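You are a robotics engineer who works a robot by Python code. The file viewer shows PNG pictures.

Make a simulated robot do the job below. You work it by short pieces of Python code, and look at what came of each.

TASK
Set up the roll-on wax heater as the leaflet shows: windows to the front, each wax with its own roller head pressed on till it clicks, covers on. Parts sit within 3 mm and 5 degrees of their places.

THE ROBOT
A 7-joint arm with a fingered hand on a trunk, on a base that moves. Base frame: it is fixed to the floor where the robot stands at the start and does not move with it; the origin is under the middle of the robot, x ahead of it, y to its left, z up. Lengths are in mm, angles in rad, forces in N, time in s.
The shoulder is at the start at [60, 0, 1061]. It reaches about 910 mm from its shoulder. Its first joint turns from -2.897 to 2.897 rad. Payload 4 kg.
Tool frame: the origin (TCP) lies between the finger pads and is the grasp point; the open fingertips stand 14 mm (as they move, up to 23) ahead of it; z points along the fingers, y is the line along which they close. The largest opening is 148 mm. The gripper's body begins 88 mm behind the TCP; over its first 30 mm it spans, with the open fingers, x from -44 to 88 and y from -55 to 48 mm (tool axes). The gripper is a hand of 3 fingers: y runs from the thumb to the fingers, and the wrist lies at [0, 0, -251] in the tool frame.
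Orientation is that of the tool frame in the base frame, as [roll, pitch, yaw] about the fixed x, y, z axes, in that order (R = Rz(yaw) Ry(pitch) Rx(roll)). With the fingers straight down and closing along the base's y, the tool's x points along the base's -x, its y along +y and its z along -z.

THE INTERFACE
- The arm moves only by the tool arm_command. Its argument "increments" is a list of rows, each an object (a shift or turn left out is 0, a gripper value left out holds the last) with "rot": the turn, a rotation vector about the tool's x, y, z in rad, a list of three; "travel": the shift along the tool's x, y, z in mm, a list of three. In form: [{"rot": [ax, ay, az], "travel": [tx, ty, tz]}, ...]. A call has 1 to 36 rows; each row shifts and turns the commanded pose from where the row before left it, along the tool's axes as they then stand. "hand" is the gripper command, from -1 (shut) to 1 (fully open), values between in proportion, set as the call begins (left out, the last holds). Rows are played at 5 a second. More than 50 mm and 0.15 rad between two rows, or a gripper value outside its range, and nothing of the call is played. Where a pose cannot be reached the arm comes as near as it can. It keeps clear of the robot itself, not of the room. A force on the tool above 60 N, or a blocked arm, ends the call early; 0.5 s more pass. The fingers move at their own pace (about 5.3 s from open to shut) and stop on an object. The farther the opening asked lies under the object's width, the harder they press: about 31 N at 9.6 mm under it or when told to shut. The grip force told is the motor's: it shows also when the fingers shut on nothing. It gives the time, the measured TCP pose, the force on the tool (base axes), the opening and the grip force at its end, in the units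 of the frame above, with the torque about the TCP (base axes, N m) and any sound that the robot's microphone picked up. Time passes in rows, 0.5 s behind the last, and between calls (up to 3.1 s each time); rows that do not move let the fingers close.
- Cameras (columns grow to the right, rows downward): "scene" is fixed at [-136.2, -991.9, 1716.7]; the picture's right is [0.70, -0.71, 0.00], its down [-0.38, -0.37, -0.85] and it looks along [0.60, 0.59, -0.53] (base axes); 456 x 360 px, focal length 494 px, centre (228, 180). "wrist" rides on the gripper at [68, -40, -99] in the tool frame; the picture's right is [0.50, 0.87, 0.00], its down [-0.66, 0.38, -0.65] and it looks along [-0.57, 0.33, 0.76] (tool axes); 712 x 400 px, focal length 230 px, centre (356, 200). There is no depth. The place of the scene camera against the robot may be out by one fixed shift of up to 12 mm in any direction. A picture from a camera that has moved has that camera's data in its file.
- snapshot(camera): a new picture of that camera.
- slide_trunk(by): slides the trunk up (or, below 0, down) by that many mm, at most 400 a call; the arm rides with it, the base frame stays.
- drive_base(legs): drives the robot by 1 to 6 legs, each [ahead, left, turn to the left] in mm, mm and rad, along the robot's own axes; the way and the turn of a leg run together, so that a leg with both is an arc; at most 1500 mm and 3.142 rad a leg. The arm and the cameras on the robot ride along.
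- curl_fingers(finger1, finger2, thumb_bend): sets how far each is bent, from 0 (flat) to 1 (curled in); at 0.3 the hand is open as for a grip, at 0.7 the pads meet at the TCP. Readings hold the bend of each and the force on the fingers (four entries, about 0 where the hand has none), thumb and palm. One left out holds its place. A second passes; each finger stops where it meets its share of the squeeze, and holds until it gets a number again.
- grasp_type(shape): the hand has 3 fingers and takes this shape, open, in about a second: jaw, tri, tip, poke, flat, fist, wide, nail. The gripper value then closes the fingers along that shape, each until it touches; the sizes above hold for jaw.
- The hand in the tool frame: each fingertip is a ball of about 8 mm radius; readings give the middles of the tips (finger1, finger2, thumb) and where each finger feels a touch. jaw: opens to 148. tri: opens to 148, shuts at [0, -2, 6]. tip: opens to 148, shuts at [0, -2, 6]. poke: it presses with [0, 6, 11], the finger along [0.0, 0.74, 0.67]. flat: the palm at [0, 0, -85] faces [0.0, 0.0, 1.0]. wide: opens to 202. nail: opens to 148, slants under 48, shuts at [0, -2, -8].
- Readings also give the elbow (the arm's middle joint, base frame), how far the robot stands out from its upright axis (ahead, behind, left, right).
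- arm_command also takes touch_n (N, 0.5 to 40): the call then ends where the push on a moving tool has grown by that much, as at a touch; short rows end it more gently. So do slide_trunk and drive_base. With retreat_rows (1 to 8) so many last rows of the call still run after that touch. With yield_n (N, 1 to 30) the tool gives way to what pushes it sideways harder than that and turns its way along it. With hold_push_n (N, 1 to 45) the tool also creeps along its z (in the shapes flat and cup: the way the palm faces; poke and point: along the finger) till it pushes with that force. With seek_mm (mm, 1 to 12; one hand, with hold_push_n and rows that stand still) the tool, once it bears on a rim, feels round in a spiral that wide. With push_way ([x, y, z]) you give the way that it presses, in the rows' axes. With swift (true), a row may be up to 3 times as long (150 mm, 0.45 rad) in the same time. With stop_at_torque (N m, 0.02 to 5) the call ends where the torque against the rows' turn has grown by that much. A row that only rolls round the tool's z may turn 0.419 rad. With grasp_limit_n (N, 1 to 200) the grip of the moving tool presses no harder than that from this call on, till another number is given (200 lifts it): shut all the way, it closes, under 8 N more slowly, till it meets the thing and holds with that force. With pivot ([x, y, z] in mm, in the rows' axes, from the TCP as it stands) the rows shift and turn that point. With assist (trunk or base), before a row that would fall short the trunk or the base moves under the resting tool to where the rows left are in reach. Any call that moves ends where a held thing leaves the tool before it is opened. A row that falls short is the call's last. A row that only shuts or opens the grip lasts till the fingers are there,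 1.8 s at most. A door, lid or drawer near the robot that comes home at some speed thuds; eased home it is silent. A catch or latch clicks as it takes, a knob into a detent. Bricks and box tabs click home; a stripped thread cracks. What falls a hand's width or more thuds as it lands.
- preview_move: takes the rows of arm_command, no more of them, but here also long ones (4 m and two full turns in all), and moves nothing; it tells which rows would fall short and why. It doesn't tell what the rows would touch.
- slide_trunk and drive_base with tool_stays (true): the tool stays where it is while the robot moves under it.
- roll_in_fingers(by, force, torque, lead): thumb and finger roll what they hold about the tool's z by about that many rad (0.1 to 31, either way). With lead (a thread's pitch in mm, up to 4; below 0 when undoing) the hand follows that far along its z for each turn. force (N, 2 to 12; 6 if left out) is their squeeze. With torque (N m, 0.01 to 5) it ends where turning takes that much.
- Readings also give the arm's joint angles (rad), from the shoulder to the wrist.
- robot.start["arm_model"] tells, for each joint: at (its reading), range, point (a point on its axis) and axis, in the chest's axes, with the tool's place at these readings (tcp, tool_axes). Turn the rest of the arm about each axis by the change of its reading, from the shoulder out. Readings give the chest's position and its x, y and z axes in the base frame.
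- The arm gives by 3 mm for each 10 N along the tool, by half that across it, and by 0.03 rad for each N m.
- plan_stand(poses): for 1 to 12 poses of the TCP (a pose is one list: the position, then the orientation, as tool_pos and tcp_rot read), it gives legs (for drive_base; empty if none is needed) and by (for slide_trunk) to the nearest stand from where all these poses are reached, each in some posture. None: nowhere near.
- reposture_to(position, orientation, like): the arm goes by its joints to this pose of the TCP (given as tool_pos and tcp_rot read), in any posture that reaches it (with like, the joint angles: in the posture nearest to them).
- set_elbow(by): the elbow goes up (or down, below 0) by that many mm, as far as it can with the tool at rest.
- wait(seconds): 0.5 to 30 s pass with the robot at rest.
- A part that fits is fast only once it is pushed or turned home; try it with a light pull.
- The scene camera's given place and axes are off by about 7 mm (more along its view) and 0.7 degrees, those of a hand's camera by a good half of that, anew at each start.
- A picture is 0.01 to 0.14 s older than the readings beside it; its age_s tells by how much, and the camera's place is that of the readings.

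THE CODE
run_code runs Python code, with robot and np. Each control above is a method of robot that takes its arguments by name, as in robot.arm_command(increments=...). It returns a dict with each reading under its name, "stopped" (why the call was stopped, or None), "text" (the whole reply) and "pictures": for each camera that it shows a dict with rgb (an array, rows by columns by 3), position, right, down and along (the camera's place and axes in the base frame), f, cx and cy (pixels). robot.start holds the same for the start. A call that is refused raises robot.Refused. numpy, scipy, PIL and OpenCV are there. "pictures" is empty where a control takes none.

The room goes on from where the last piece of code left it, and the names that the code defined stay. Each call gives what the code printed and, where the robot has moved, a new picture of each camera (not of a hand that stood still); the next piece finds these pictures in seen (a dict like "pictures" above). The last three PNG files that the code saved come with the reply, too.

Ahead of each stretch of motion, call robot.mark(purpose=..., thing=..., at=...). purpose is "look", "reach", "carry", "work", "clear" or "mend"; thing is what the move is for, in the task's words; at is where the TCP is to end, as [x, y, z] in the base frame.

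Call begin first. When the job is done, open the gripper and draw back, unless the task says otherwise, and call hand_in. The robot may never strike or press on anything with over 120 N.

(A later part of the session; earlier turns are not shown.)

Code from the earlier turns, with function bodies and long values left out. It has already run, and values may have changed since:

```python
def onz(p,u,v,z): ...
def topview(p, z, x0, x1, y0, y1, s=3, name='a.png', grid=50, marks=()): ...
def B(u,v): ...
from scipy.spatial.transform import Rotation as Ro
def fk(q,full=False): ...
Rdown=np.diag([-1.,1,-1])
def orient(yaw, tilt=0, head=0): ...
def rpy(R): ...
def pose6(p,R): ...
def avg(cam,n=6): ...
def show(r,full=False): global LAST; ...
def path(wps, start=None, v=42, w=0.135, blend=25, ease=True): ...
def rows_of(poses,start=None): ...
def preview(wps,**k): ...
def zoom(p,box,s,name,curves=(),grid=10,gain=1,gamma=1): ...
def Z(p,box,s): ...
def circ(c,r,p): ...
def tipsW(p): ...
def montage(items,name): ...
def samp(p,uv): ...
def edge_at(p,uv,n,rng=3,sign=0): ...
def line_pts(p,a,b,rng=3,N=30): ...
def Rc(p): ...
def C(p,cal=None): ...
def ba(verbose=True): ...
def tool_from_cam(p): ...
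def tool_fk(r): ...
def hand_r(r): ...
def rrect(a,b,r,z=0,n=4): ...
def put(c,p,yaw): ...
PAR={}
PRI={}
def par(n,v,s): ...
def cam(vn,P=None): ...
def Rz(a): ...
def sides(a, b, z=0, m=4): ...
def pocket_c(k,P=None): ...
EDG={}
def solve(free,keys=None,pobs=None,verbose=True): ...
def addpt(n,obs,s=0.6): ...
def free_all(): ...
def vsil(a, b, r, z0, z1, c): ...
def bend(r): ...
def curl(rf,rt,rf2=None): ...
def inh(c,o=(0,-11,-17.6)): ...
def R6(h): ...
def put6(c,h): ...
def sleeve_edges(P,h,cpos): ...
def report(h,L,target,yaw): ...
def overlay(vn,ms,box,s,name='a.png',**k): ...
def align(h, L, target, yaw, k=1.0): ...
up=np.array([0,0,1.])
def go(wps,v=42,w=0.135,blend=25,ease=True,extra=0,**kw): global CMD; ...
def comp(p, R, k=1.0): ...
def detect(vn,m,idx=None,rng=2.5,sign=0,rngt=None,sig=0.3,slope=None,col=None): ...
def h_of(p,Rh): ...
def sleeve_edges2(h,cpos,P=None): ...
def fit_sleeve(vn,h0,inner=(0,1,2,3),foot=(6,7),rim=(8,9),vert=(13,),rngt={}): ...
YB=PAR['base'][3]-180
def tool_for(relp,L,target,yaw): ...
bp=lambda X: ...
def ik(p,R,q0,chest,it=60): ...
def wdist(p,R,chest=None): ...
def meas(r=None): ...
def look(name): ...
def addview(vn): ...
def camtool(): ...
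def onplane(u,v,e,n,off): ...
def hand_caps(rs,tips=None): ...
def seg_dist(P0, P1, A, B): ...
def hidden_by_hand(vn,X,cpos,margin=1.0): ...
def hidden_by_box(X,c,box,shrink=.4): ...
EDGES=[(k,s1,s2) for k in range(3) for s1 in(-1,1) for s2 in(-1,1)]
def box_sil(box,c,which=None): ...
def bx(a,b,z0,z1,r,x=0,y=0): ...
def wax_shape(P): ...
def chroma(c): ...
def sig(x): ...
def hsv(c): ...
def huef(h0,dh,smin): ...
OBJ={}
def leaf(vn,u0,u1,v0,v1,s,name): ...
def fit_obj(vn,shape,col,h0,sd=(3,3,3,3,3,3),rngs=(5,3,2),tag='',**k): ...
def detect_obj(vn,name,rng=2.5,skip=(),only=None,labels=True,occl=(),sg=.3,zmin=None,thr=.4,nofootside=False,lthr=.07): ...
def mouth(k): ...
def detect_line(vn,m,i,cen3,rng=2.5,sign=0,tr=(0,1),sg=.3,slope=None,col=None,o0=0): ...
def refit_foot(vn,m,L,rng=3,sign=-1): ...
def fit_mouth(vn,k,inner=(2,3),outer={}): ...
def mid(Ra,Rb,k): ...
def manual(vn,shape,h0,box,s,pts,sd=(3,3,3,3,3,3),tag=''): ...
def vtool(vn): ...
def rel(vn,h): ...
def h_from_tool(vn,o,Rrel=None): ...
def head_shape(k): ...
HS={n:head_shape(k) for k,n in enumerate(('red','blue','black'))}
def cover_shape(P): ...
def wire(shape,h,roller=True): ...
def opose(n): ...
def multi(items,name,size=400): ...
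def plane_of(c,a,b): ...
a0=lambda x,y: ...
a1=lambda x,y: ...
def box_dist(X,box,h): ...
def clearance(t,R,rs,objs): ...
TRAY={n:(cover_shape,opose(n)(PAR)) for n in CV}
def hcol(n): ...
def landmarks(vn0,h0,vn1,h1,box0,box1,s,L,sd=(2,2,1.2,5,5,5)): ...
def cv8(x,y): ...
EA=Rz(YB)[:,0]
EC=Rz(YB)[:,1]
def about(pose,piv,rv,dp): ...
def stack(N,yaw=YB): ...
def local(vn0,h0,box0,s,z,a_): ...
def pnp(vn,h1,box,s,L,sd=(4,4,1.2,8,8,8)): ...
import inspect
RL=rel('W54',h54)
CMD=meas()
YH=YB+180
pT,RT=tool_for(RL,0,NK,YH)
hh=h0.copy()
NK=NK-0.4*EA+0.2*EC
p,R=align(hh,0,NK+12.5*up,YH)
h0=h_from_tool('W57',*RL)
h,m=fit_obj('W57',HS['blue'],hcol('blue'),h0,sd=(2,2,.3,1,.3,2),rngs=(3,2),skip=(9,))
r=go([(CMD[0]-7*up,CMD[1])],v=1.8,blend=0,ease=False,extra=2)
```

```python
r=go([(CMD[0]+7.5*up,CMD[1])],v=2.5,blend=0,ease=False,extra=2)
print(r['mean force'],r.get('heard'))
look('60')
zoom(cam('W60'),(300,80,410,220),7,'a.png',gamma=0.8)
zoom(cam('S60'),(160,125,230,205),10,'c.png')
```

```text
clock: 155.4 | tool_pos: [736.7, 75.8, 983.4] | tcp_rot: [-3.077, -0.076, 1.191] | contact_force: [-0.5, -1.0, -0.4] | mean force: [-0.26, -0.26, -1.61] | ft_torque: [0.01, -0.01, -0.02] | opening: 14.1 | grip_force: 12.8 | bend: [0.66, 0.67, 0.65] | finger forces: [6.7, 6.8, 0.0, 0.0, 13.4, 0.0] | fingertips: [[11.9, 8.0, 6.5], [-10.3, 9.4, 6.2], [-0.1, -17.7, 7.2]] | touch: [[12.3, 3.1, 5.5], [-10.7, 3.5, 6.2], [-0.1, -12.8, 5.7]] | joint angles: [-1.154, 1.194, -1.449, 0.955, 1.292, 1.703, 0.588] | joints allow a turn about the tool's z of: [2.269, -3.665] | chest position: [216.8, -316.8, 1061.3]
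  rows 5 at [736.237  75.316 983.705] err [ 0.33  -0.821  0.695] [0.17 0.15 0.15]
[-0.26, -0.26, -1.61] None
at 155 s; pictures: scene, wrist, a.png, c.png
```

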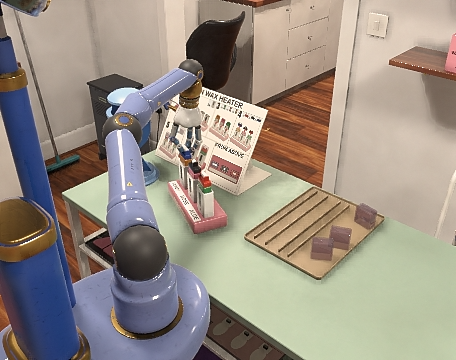

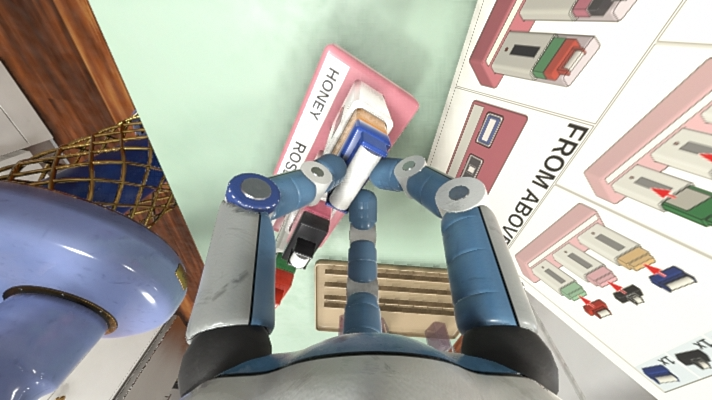

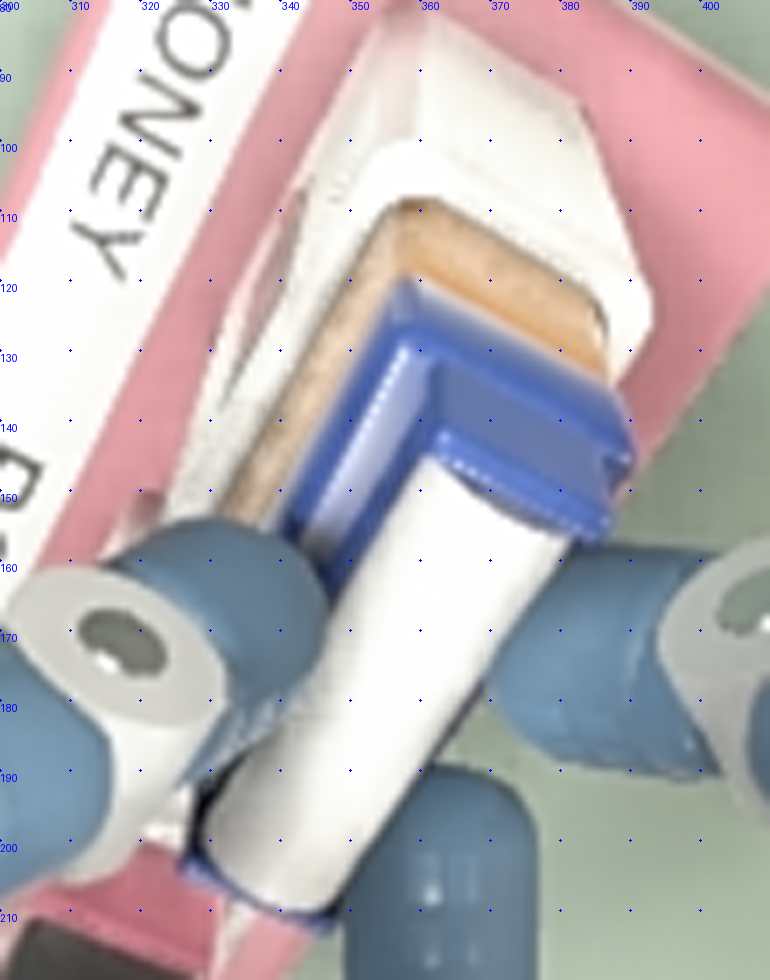

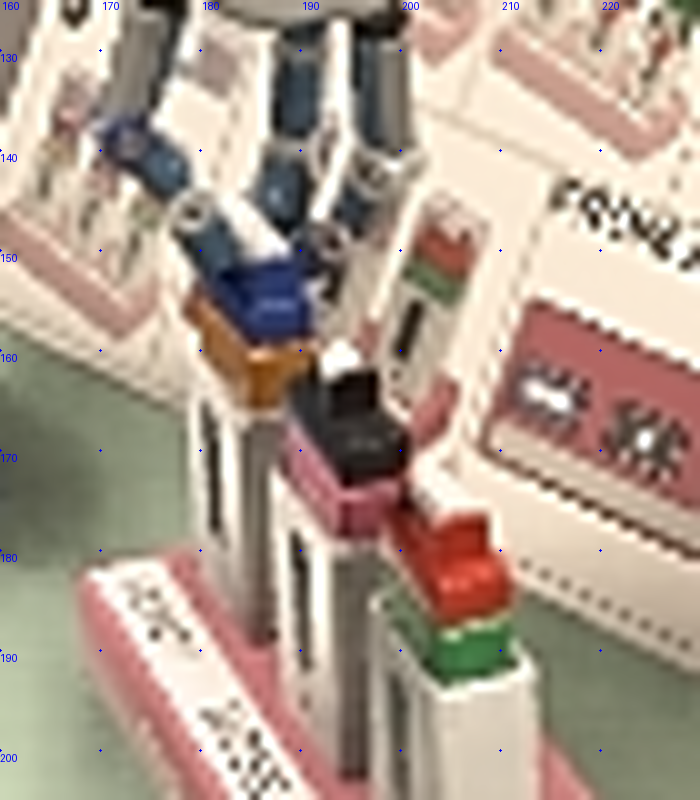

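```python
r=go([(CMD[0]-4.8*up,CMD[1])],v=2.4,blend=0,ease=False,extra=1)
robot.mark(purpose='clear',thing='blue roller head',at=[float(CMD[0][0]),float(CMD[0][1]),1030.])
r=curl(35,48)
look('61')
TRAY.pop('blue',None)
print(cover_shape(PAR))
for n in ('c0','c1'):
    hc=opose(n)(PAR)
    for yaw in (hc[5],hc[5]-180):
        Rg=orient(yaw);tg=put6(np.array([0,0,40.]),hc)-Rg@np.array([0,-12.5,6.5])
        print(n,round(yaw),tg,round(wdist(tg,Rg)),clearance(tg,Rg,(36,36,49),TRAY))
zoom(cam('W61'),(270,70,430,290),4,'a.png',gamma=0.8)
zoom(cam('S61'),(295,190,395,275),9,'c.png',[e for n in ('c0','c1','c2') for e in wire(cover_shape,opose(n)(PAR))])
zoom(cam('W52'),(300,0,480,330),3,'b.png',[e for n in ('c0','c1','c2') for e in wire(cover_shape,opose(n)(PAR))],grid=0)
```

```text
clock: 156.2 | tool_pos: [735.6, 75.0, 981.3] | tcp_rot: [-3.077, -0.076, 1.191] | contact_force: [0.1, 1.0, 2.8] | ft_torque: [0.02, 0.0, 0.01] | opening: 14.0 | grip_force: 14.7 | bend: [0.66, 0.67, 0.65] | finger forces: [6.9, 8.4, 0.0, 0.1, 13.8, 0.0] | fingertips: [[11.9, 8.0, 6.5], [-10.3, 9.4, 6.2], [-0.1, -17.7, 7.2]] | touch: [[12.5, 2.6, 5.9], [-10.9, 2.7, 8.7], [0.0, -13.4, 5.5]] | joint angles: [-1.159, 1.197, -1.445, 0.967, 1.292, 1.695, 0.583] | joints allow a turn about the tool's z of: [2.443, -3.665] | chest position: [216.7, -316.9, 1061.4]
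  rows 3 at [735.617  74.393 981.14 ] err [-0.289 -1.745  2.93 ] [0.18 0.13 0.14]
clock: 157.3 | tool_pos: [735.6, 76.0, 980.2] | tcp_rot: [-3.077, -0.076, 1.191] | contact_force: [0.5, -0.2, 0.6] | mean force: [-0.09, 0.49, 0.32] | ft_torque: [-0.03, 0.04, 0.0] | opening: 59.3 | grip_force: 0.1 | bend: [0.55, 0.55, 0.48] | finger forces: [0.1, 0.0, 0.0, 0.1, 0.1, 0.0] | fingertips: [[30.6, 17.1, 5.8], [-30.9, 18.3, 6.2], [0.1, -49.1, 5.3]] | joint angles: [-1.157, 1.197, -1.445, 0.967, 1.292, 1.695, 0.583] | chest position: [216.7, -316.9, 1061.3]
([(array([ 0. ,  0. , 27.5]), array([28.75, 16.15, 27.5 ]), np.float64(3.0))], {})
c0 -53 [ 799.479 -415.82   852.971] 534 {'c0': 6.9, 'c1': -3.3, 'c2': 126.1}
c0 -233 [ 779.642 -431.036  852.971] 517 {'c0': 6.9, 'c1': 12.3, 'c2': 144.6}
c1 -64 [ 876.588 -425.694  852.971] 611 {'c0': 6.1, 'c1': 6.9, 'c2': 59.9}
c1 -244 [ 854.135 -436.687  852.971] 591 {'c0': 2.4, 'c1': 6.9, 'c2': 75.7}
at 157 s; pictures: scene, wrist, a.png, c.png, b.png
```

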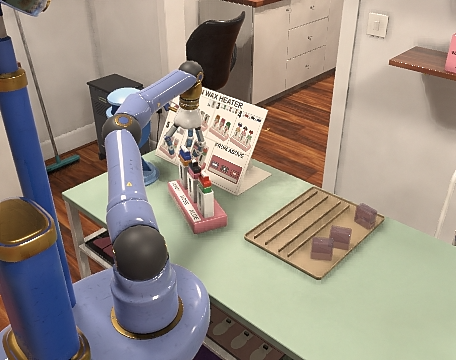

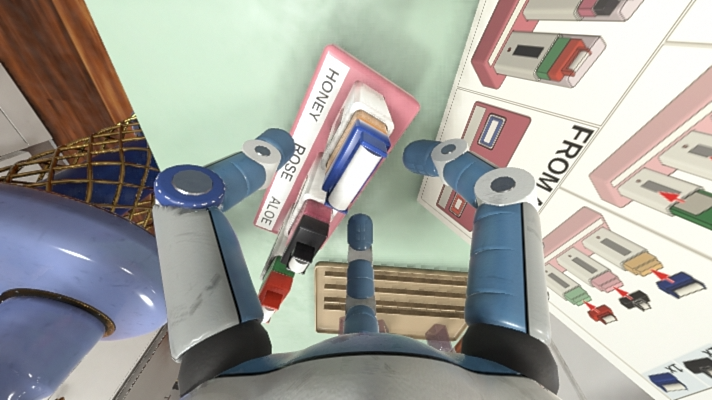

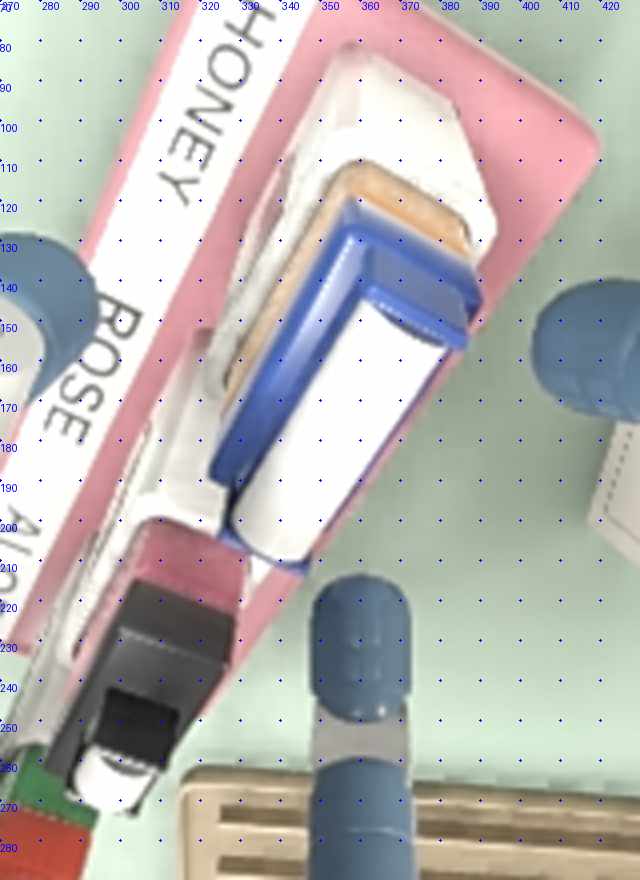

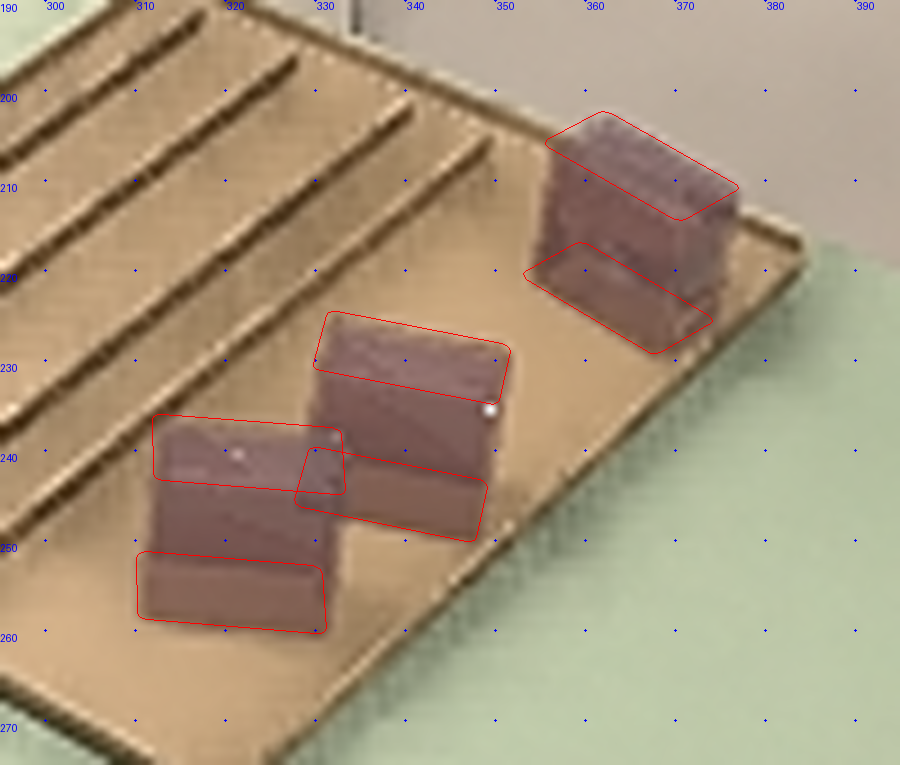

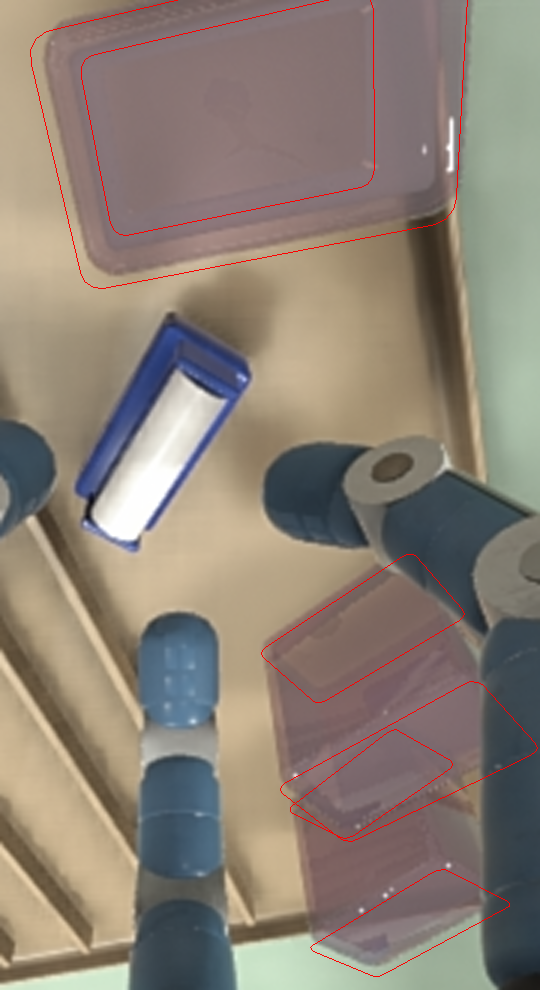

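```python
def enh(vn,box,s,name,curves=(),lo=1,hi=99):
    c=dict(cam(vn));a=np.asarray(c['rgb'],np.float32);sub=a[box[1]:box[3],box[0]:box[2]]
    l,h_=np.percentile(sub,[lo,hi]);c['rgb']=np.clip((a-l)/(h_-l)*255,0,255);zoom(c,box,s,name,curves,grid=20)
enh('W52',(305,0,465,100),7,'a.png')
enh('W53',(290,0,505,120),5,'b.png')
enh('W52',(380,175,470,330),7,'c.png')
```

```text
at 157 s; pictures: a.png, b.png, c.png
```

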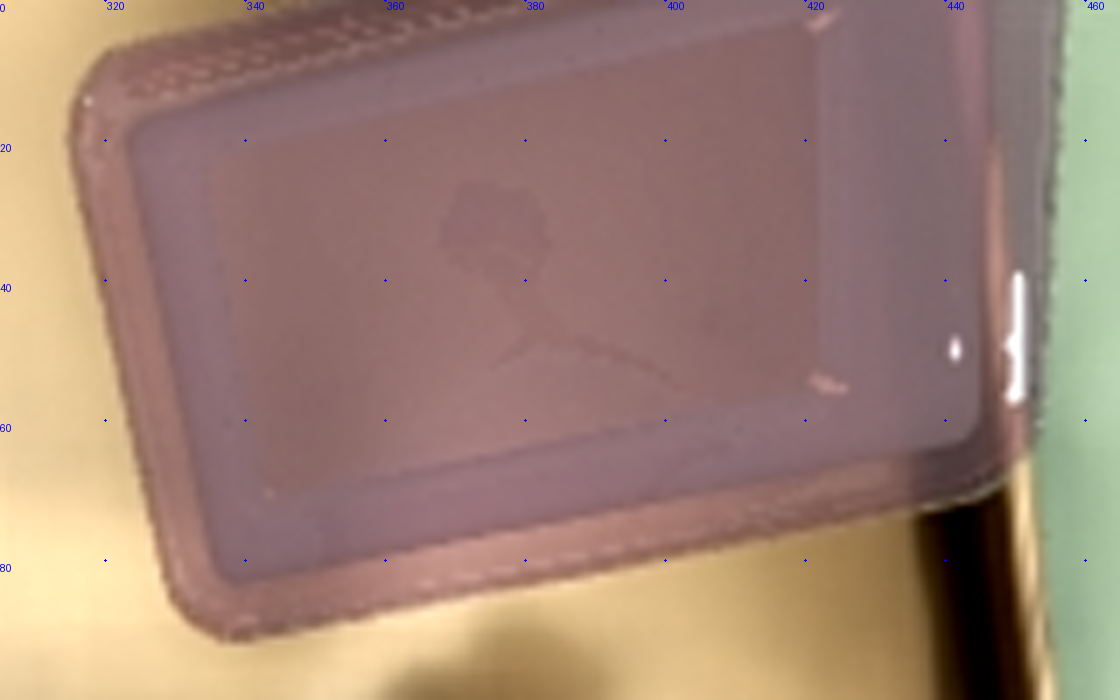

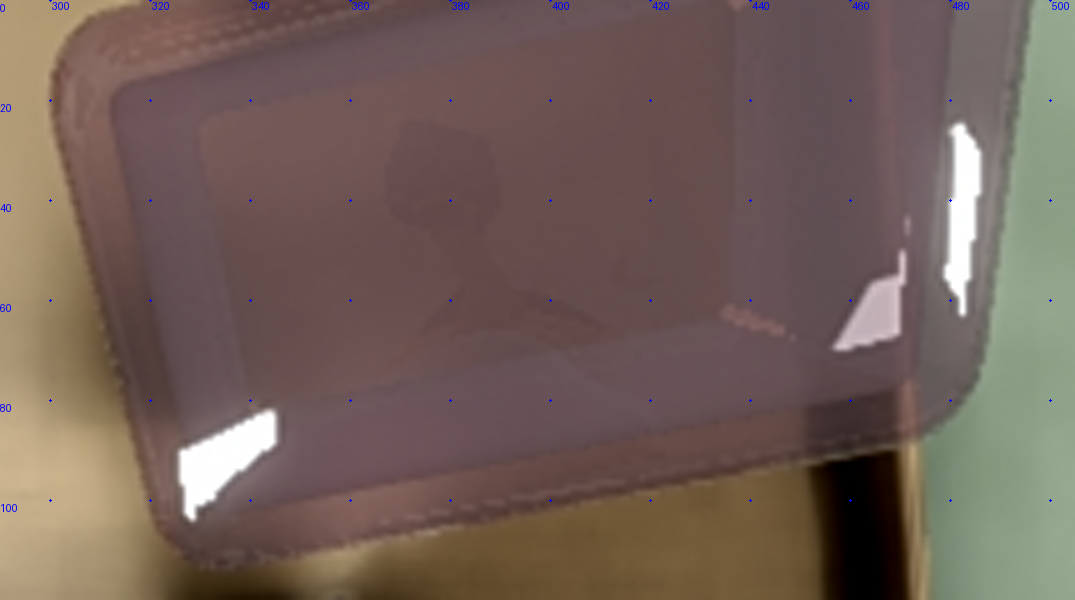

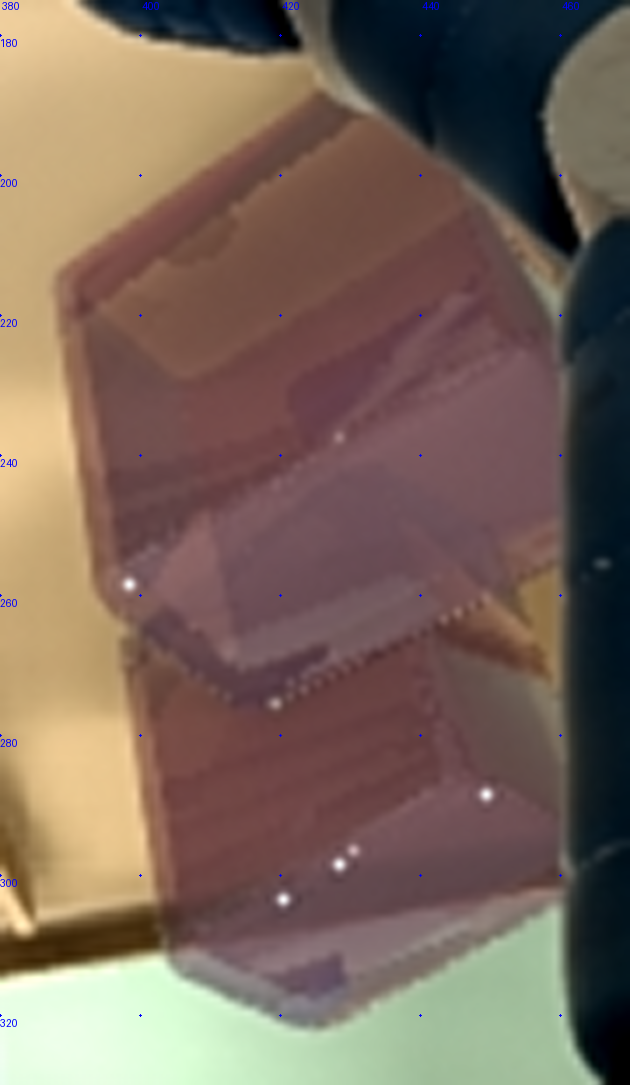

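```python
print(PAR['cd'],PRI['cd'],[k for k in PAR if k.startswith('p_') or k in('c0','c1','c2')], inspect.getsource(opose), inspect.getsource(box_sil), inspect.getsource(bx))
print({k:v for k,v in OBJ.items() if k in('c0','c1','c2')})
c=cam('W52');hc=opose('c2')(PAR)
for uv in [(335.5,22),(343,70.5),(422,55),(421.5,3)]:
    X=onz(c,uv,806.5);print(R6(hc).T@(X-hc[:3]))
for z in (50,52):
  for uv in [(323,17),(336.5,84),(444.5,62.5)]:
    X=onz(c,uv,806.5+z);print(R6(hc).T@(X-hc[:3]))
c=cam('W53')
for z in (50,52):
  for uv in [(311,18),(329,105),(476,77)]:
    X=onz(c,uv,806.5+z);print(R6(hc).T@(X-hc[:3]))
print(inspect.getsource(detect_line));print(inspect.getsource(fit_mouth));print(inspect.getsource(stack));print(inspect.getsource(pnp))
```

```text
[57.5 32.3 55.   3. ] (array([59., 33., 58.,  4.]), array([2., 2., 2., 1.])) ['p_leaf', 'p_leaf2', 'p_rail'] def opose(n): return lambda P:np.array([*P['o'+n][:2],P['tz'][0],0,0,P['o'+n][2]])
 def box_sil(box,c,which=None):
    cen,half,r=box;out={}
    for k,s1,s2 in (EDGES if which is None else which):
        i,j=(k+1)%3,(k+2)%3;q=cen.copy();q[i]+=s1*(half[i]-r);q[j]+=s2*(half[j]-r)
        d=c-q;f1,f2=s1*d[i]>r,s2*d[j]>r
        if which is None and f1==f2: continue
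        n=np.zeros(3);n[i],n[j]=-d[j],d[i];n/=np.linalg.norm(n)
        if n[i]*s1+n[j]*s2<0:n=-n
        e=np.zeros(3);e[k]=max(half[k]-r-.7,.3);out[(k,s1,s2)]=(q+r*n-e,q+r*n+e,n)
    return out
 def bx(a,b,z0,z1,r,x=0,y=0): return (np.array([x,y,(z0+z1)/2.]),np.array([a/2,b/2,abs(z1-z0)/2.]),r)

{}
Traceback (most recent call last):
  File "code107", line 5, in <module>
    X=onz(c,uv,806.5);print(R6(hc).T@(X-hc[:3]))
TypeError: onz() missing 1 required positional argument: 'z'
at 157 s; pictures: none, as the robot has not moved
```

```python
c=cam('W52');hc=opose('c2')(PAR)
for uv in [(335.5,22),(343,70.5),(422,55),(421.5,3)]:
    X=onz(c,*uv,806.5);print(R6(hc).T@(X-hc[:3]))
for z in (50,52):
  for uv in [(323,17),(336.5,84),(444.5,62.5)]:
    X=onz(c,*uv,806.5+z);print(R6(hc).T@(X-hc[:3]))
c=cam('W53')
for z in (50,52):
  for uv in [(311,18),(329,105),(476,77)]:
    X=onz(c,*uv,806.5+z);print(R6(hc).T@(X-hc[:3]))
for n in ('c0','c1','c2'): OBJ[n]=(cover_shape,opose(n),'cover')
print(PRI['oc0'])
```

```text
[-23.31   13.982   0.029]
[-24.283 -11.644   0.029]
[ 27.027 -12.114   0.029]
[27.132 13.474  0.029]
[-23.921  14.008  50.029]
[-24.141 -11.853  50.029]
[ 26.748 -11.915  50.029]
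[-23.676  13.864  52.029]
[-23.892 -11.577  52.029]
[ 26.172 -11.638  52.029]
[-24.232  13.921  50.029]
[-25.047 -11.957  50.029]
[ 27.611 -11.916  50.029]
[-23.905  13.767  52.029]
[-24.703 -11.539  52.029]
[ 26.792 -11.5    52.029]
(array([ 786.452, -427.175,  -50.97 ]), array([10., 10., 15.]))
at 157 s; pictures: none, as the robot has not moved
```

```python
par('cd',[57.5,32,53.5,3.5],[2,2,2,1])
PAR['oc2']=np.r_[put6(np.array([1.5,1,0]),hc)[:2],hc[5]-0.5]
VV=[('W52','c2'),('W53','c2'),('W52','c1'),('W53','c1'),('W52','c0'),('W53','c0'),('S61','c0'),('S61','c1'),('S61','c2')]
for rg in (4,3,2):
    ms=[]
    for vn,n in VV:
        oc=[(cover_shape(PAR)[0][0],opose(o)(PAR)) for o in ('c0','c1','c2') if o!=n]
        ms.append(detect_obj(vn,n,rg if vn[0]=='W' else min(rg,2),occl=oc))
    solve(['cd','oc0','oc1','oc2']+[k for k in ('vW52','vW53') if k in PAR],[q for q in EDG if q[1] in ms],[],verbose=2 if rg==2 else 0)
overlay('W52',['c2@W52','c1@W52','c0@W52'],(300,0,480,330),3,'a.png')
overlay('S61',['c2@S61','c1@S61','c0@S61'],(295,190,395,275),9,'b.png')
overlay('W53',['c2@W53','c1@W53','c0@W53'],(290,0,510,350),3,'c.png')
```

```text
cd [57.19 31.93 55.15  1.26] +- [0.26 0.22 0.45 0.63]
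oc0 [ 790.04 -425.36  -55.31] +- [0.57 0.31 1.3 ]
oc1 [ 866.98 -432.34  -61.87] +- [0.48 0.29 0.76]
oc2 [1007.2  -427.01  -97.35] +- [0.36 0.29 0.21]
vW52 [ 0.46  1.21 -0.4  -0.12  0.03  0.02] +- [0.33 0.35 0.38 0.05 0.05 0.05]
vW53 [ 0.64  1.63 -0.23 -0.04  0.    0.03] +- [0.33 0.34 0.36 0.06 0.05 0.05]
bad: [(('W52', 'c1@W52', 3), 0.68), (('W53', 'c1@W53', 3), 0.79), (('W52', 'c0@W52', 0), 0.62), (('S61', 'c1@S61', 0), 0.67), (('S61', 'c1@S61', 1), 0.66), (('S61', 'c1@S61', 3), 0.69), (('S61', 'c2@S61', 4), 0.65)]
at 157 s; pictures: a.png, b.png, c.png
```

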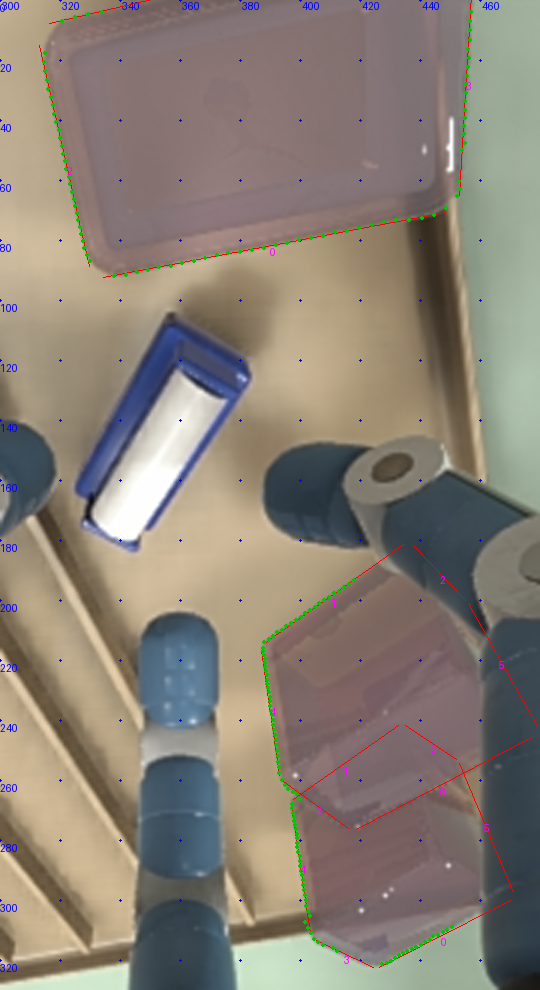

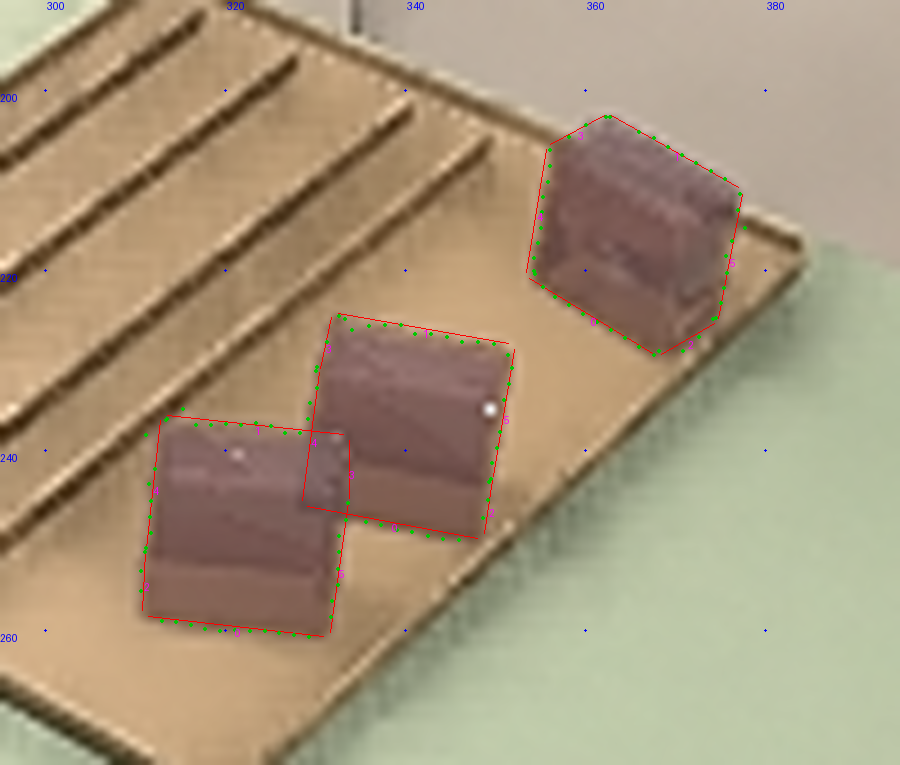

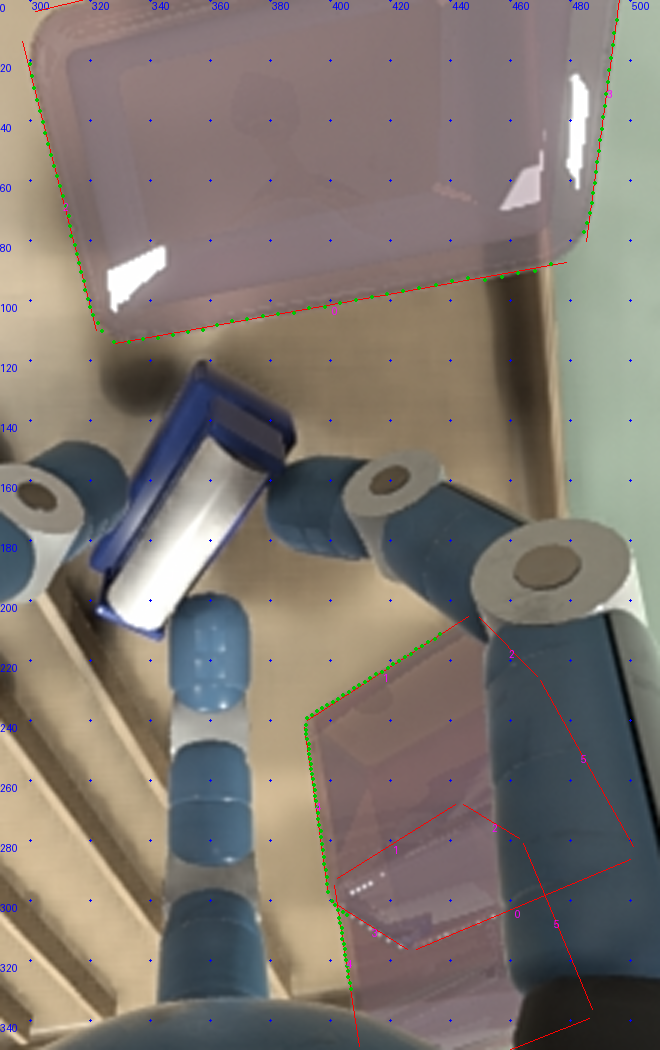

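```python
class RR(float): pass
def box_sil(box,c,which=None):
    cen,half,r0=box;out={}
    for k,s1,s2 in (EDGES if which is None else which):
        i,j=(k+1)%3,(k+2)%3;r=re=float(r0)
        if isinstance(r0,RR):
            if k==2: r=r0.rv
            else:
                re=r0.rv
                if (s1 if i==2 else s2)<0: r=0.2
        q=cen.copy();q[i]+=s1*(half[i]-r);q[j]+=s2*(half[j]-r)
        d=c-q;f1,f2=s1*d[i]>r,s2*d[j]>r
        if which is None and f1==f2: continue
        n=np.zeros(3);n[i],n[j]=-d[j],d[i];n/=np.linalg.norm(n)
        if n[i]*s1+n[j]*s2<0:n=-n
        e=np.zeros(3);e[k]=max(half[k]-re-.7,.3);out[(k,s1,s2)]=(q+r*n-e,q+r*n+e,n)
    return out
def cover_shape(P):
    r=RR(P['cd'][3]);r.rv=P['cd'][4]
    return [bx(P['cd'][0],P['cd'][1],0,P['cd'][2],r)],{}
par('cd',[57.5,32,54.5,1.5,4],[2,2,2,1,1])
for rg in (2,1.5):
    ms=[]
    for vn,n in VV:
        oc=[(cover_shape(PAR)[0][0],opose(o)(PAR)) for o in ('c0','c1','c2') if o!=n]
        ms.append(detect_obj(vn,n,rg,occl=oc))
    solve(['cd','oc0','oc1','oc2','vW52','vW53'],[q for q in EDG if q[1] in ms],[],verbose=2 if rg==1.5 else 0)
for n in ('c0','c1','c2'): TRAY[n]=(cover_shape,opose(n)(PAR))
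hc=opose('c1')(PAR);Rg=orient(hc[5]);tg=put6(np.array([0,0,40.]),hc)-Rg@np.array([0,-13,6.5])
print(tg,clearance(tg,Rg,(36,36,49),TRAY))
wps=[(CMD[0]+58*up,CMD[1]),((800,-130,1035),mid(CMD[1],Rg,0.4)),(tg+np.array([-5,15,95]),Rg),(tg+42*up,Rg)]
def ok(wps,**k):
    rows=rows_of(path(wps,**k));t=robot.preview_move(increments=rows[:36])['text'];print(len(rows),'rows:',t);return 'every row is in reach' in t and len(rows)<=35
if ok(wps) and min(clearance(tg,Rg,(36,36,49),TRAY).values())>4:
    robot.mark(purpose='reach',thing='cover',at=[float(x) for x in tg])
    r=go(wps,extra=1)
    look('62')
    oc=[(cover_shape(PAR)[0][0],opose('c0')(PAR))]
    h,m=fit_obj('W62',cover_shape,'cover',hc,sd=(3,3,0.3,0.2,0.2,3),rngs=(5,3,2))
    h2,m2=fit_obj('W62',cover_shape,'cover',opose('c0')(PAR),sd=(3,3,0.3,0.2,0.2,3),rngs=(5,3,2),tag='0')
    print(h,hc)
    overlay('W62',[m,m2],(230,20,430,240),4,'a.png')
```

```text
cd [57.16 31.84 54.13  0.15  4.  ] +- [0.26 0.22 0.47 0.61 1.  ]
oc0 [ 790.31 -425.37  -54.81] +- [0.56 0.31 1.15]
oc1 [ 866.93 -432.48  -62.4 ] +- [0.47 0.28 0.73]
oc2 [1007.3  -426.7   -97.33] +- [0.36 0.3  0.21]
vW52 [ 0.17  1.12 -0.21 -0.1   0.02  0.01] +- [0.34 0.35 0.39 0.05 0.05 0.05]
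vW53 [ 0.28  1.57 -0.24 -0.06 -0.01  0.04] +- [0.34 0.33 0.36 0.06 0.05 0.05]
bad: [(('W52', 'c1@W52', 3), 1.0), (('S61', 'c2@S61', 4), 0.85)]
[ 878.455 -426.46   852.971] {'c0': 6.1, 'c1': 7.0, 'c2': 56.2}
17 rows: every row is in reach
fingertips at the last pose, as now bent (base frame): [[879.0, -391.0, 889.0], [908.0, -446.0, 888.0], [834.0, -450.0, 889.0]]
clock: 161.2 | tool_pos: [878.5, -427.7, 895.4] | tcp_rot: [-3.136, -0.007, 2.052] | contact_force: [0.6, -0.2, 0.0] | ft_torque: [0.0, 0.0, -0.02] | opening: 58.8 | grip_force: 0.1 | bend: [0.55, 0.55, 0.48] | finger forces: [0.0, 0.0, 0.1, 0.0, 0.0, 0.1] | fingertips: [[30.6, 17.1, 5.8], [-30.9, 18.3, 6.2], [0.1, -49.1, 5.3]] | joint angles: [-0.26, 1.244, -1.213, 0.962, 1.098, 1.491, -1.103] | joints allow a turn about the tool's z of: [4.014, -1.92] | chest position: [216.7, -317.0, 1061.5]
  rows 18 at [ 878.078 -428.253  894.818] err [-0.377 -1.793 -0.154] [0.19 0.47 0.03]
h_W62 [ 867.02 -431.9   806.33   -0.01    0.08  -62.75] +- [0.15 0.13 0.25 0.17 0.17 0.35]
bad: [(('W62', 'h_W62@W62', 5), 0.66)]
h_W620 [ 793.12 -424.48  806.52    0.06   -0.09  -53.54] +- [0.16 0.22 0.28 0.19 0.16 0.43]
bad: []
[ 867.023 -431.903  806.33    -0.013    0.079  -62.753] [ 866.934 -432.483  806.471    0.       0.     -62.4  ]
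at 161 s; pictures: scene, wrist, a.png
```

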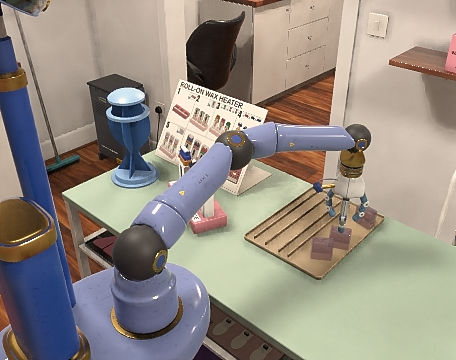

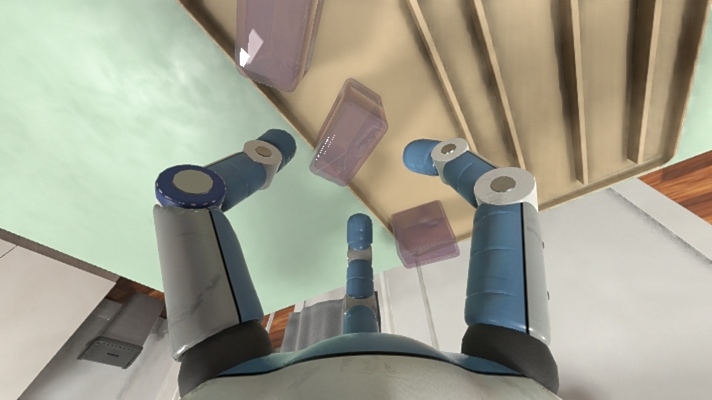

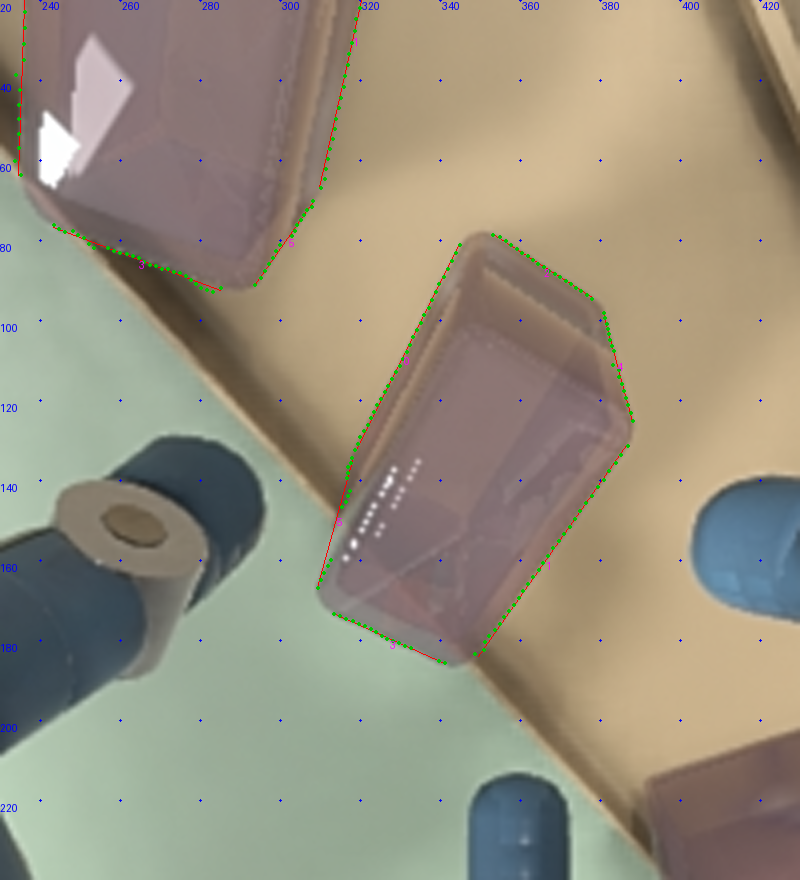

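```python
hc=np.array([h[0],h[1],806.5,0,0,h[5]]);hc0=np.array([h2[0],h2[1],806.5,0,0,h2[5]])
TRAY['c1']=(cover_shape,hc);TRAY['c0']=(cover_shape,hc0)
Rg=orient(hc[5]);tg=put6(np.array([0,0,42.]),hc)-Rg@np.array([0,-14,6.5])
cl_=clearance(tg,Rg,(36,36,49),TRAY);print(cl_)
if min(cl_.values())>4:
    p,R=comp(tg,Rg,0.7)
    r=go([(p+22*up,R),(p,R)],v=14,blend=8,extra=1)
    r=curl(23,40)
    look('63')
    h,m=fit_obj('W63',cover_shape,'cover',hc,sd=(3,3,0.5,0.2,0.2,3),rngs=(4,3,2))
    print(h,rel('W63',h)[0])
    overlay('W63',[m],(270,60,430,240),5,'a.png')
```

```text
{'c0': 6.0, 'c1': 8.0, 'c2': 56.6}
clock: 162.7 | tool_pos: [878.5, -424.9, 855.4] | tcp_rot: [-3.139, 0.001, 2.043] | contact_force: [1.0, -0.1, -0.5] | ft_torque: [-0.01, 0.01, 0.01] | opening: 58.8 | grip_force: 0.0 | bend: [0.55, 0.55, 0.48] | finger forces: [0.0, 0.1, 0.0, 0.0, 0.0, 0.0] | fingertips: [[30.6, 17.1, 5.8], [-30.9, 18.3, 6.2], [0.1, -49.1, 5.3]] | joint angles: [-0.284, 1.302, -1.204, 1.011, 1.141, 1.417, -1.115] | joints allow a turn about the tool's z of: [4.014, -1.92] | chest position: [216.8, -317.0, 1062.0]
  rows 6 at [ 878.455 -424.77   853.911] err [-1.278 -0.532 -1.197] [ 0.01  0.46 -0.11]
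clock: 163.6 | tool_pos: [878.4, -425.1, 855.6] | tcp_rot: [-3.139, 0.001, 2.043] | contact_force: [-0.8, 0.4, 0.0] | mean force: [-0.13, 0.12, 0.18] | ft_torque: [0.05, 0.0, 0.01] | opening: 42.2 | grip_force: 0.0 | bend: [0.61, 0.61, 0.52] | finger forces: [0.0, 0.0, 0.0, 0.1, 0.0, 0.0] | fingertips: [[20.5, 11.7, 6.4], [-22.0, 12.8, 5.9], [0.1, -40.9, 5.2]] | joint angles: [-0.284, 1.3, -1.204, 1.011, 1.141, 1.417, -1.115] | chest position: [216.8, -317.0, 1062.0]
h_W63 [ 866.33 -431.35  805.59    0.02    0.03  -62.81] +- [0.15 0.13 0.25 0.17 0.17 0.31]
bad: [(('W63', 'h_W63@W63', 5), 0.73)]
[ 866.333 -431.349  805.59     0.017    0.029  -62.814] [ -0.14  -13.442  48.565]
at 164 s; pictures: scene, wrist, a.png
```

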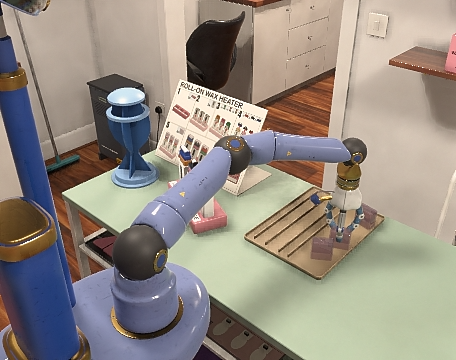

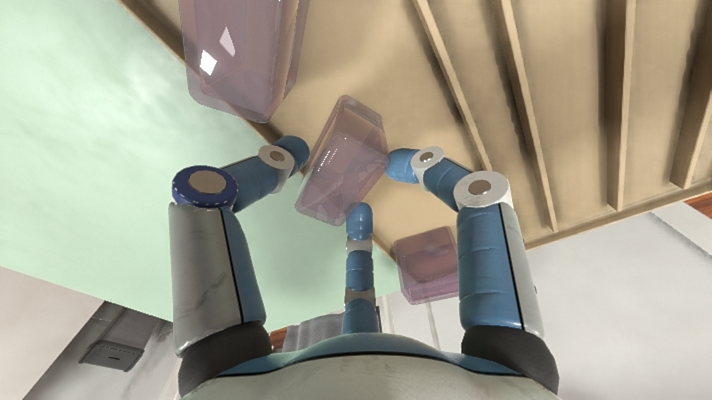

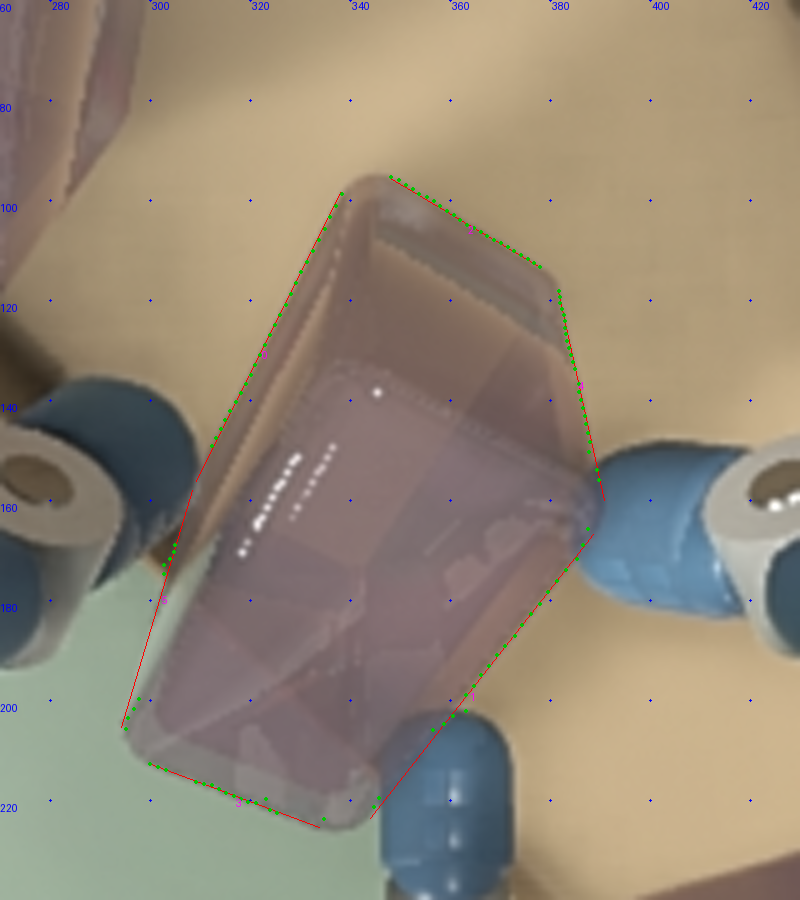

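```python
r=curl(15.5,31.5)
look('64')
h,m=fit_obj('W64',cover_shape,'cover',h,sd=(3,3,0.5,0.3,0.3,3),rngs=(4,3,2))
ms=['h_W62@W62','h_W620@W62','h_W63@W63','h_W64@W64','c2@W52','c2@W53']
for n_ in ('h_W62','h_W620','h_W63','h_W64'):
    PRI[n_]=(np.r_[PAR[n_][:2],806.3,0,0,PAR[n_][5]],np.array([3,3,.7,.3,.3,3]))
solve(['cd','oc2','h_W62','h_W620','h_W63','h_W64'],[q for q in EDG if q[1] in ms],[],verbose=2)
h=PAR['h_W64'];RL=rel('W64',h);print(RL[0],np.degrees(Ro.from_matrix(RL[1]@Rdown).as_rotvec()))
overlay('W64',[m],(270,60,430,240),5,'a.png')
# where the blue head and its sleeve stand
hB,mB=fit_obj('W61',HS['blue'],hcol('blue'),np.r_[NK,0,0,YH],sd=(3,3,1,1,1,2),rngs=(4,3,2),skip=(9,))
print(hB,NK)
overlay('W61',[mB],(290,90,430,230),6,'b.png',gamma=0.7)
```

```text
clock: 164.9 | tool_pos: [878.5, -425.0, 855.5] | tcp_rot: [-3.139, 0.001, 2.043] | contact_force: [-0.3, 0.0, -0.5] | mean force: [-0.12, -0.24, 0.84] | ft_torque: [-0.01, 0.03, -0.03] | opening: 31.4 | grip_force: 13.9 | bend: [0.65, 0.65, 0.57] | finger forces: [7.3, 6.7, 0.0, 0.1, 14.1, 0.0] | fingertips: [[15.0, 10.7, 6.3], [-14.0, 10.3, 5.5], [-0.5, -34.8, 7.4]] | touch: [[15.0, 4.6, 5.7], [-13.9, 3.3, 5.8], [-0.2, -29.5, 6.2]] | joint angles: [-0.284, 1.302, -1.204, 1.011, 1.141, 1.417, -1.115] | chest position: [216.8, -317.0, 1062.0]
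h_W64 [ 868.44 -430.86  805.26    0.56   -0.48  -63.06] +- [0.17 0.15 0.27 0.24 0.23 0.37]
bad: [(('W64', 'h_W64@W64', 1), 0.81), (('W64', 'h_W64@W64', 5), 0.98)]
cd [57.59 31.87 54.74  1.61  4.8 ] +- [0.36 0.23 0.69 0.86 0.41]
oc2 [1007.19 -426.73  -97.5 ] +- [0.08 0.07 0.2 ]
h_W62 [ 867.18 -432.02  806.15   -0.13    0.21  -63.05] +- [0.25 0.19 0.41 0.23 0.24 0.36]
h_W620 [ 793.12 -424.4   806.92    0.1    -0.23  -53.18] +- [0.2  0.33 0.57 0.27 0.23 0.45]
h_W63 [ 866.5  -431.47  805.45   -0.1     0.15  -63.19] +- [0.22 0.18 0.37 0.24 0.23 0.32]
h_W64 [ 868.54 -430.91  805.36    0.41   -0.47  -63.46] +- [0.23 0.18 0.38 0.24 0.24 0.38]
bad: [(('W63', 'h_W63@W63', 5), 0.66), (('W64', 'h_W64@W64', 1), 0.7), (('W64', 'h_W64@W64', 5), 0.96)]
[ -0.83  -11.327  48.729] [-0.805  0.213  0.576]
h_W61 [730.98  78.39 948.71  -0.66   0.37  68.66] +- [0.16 0.25 0.53 0.67 0.46 0.3 ]
bad: [(('W61', 'h_W61@W61', 5), 0.76), (('W61', 'h_W61@W61', 10), 0.78), (('W61', 'h_W61@W61', 15), 0.64)]
[730.982  78.393 948.709  -0.663   0.372  68.66 ] [731.632  78.1   948.   ]
at 165 s; pictures: scene, wrist, a.png, b.png
```

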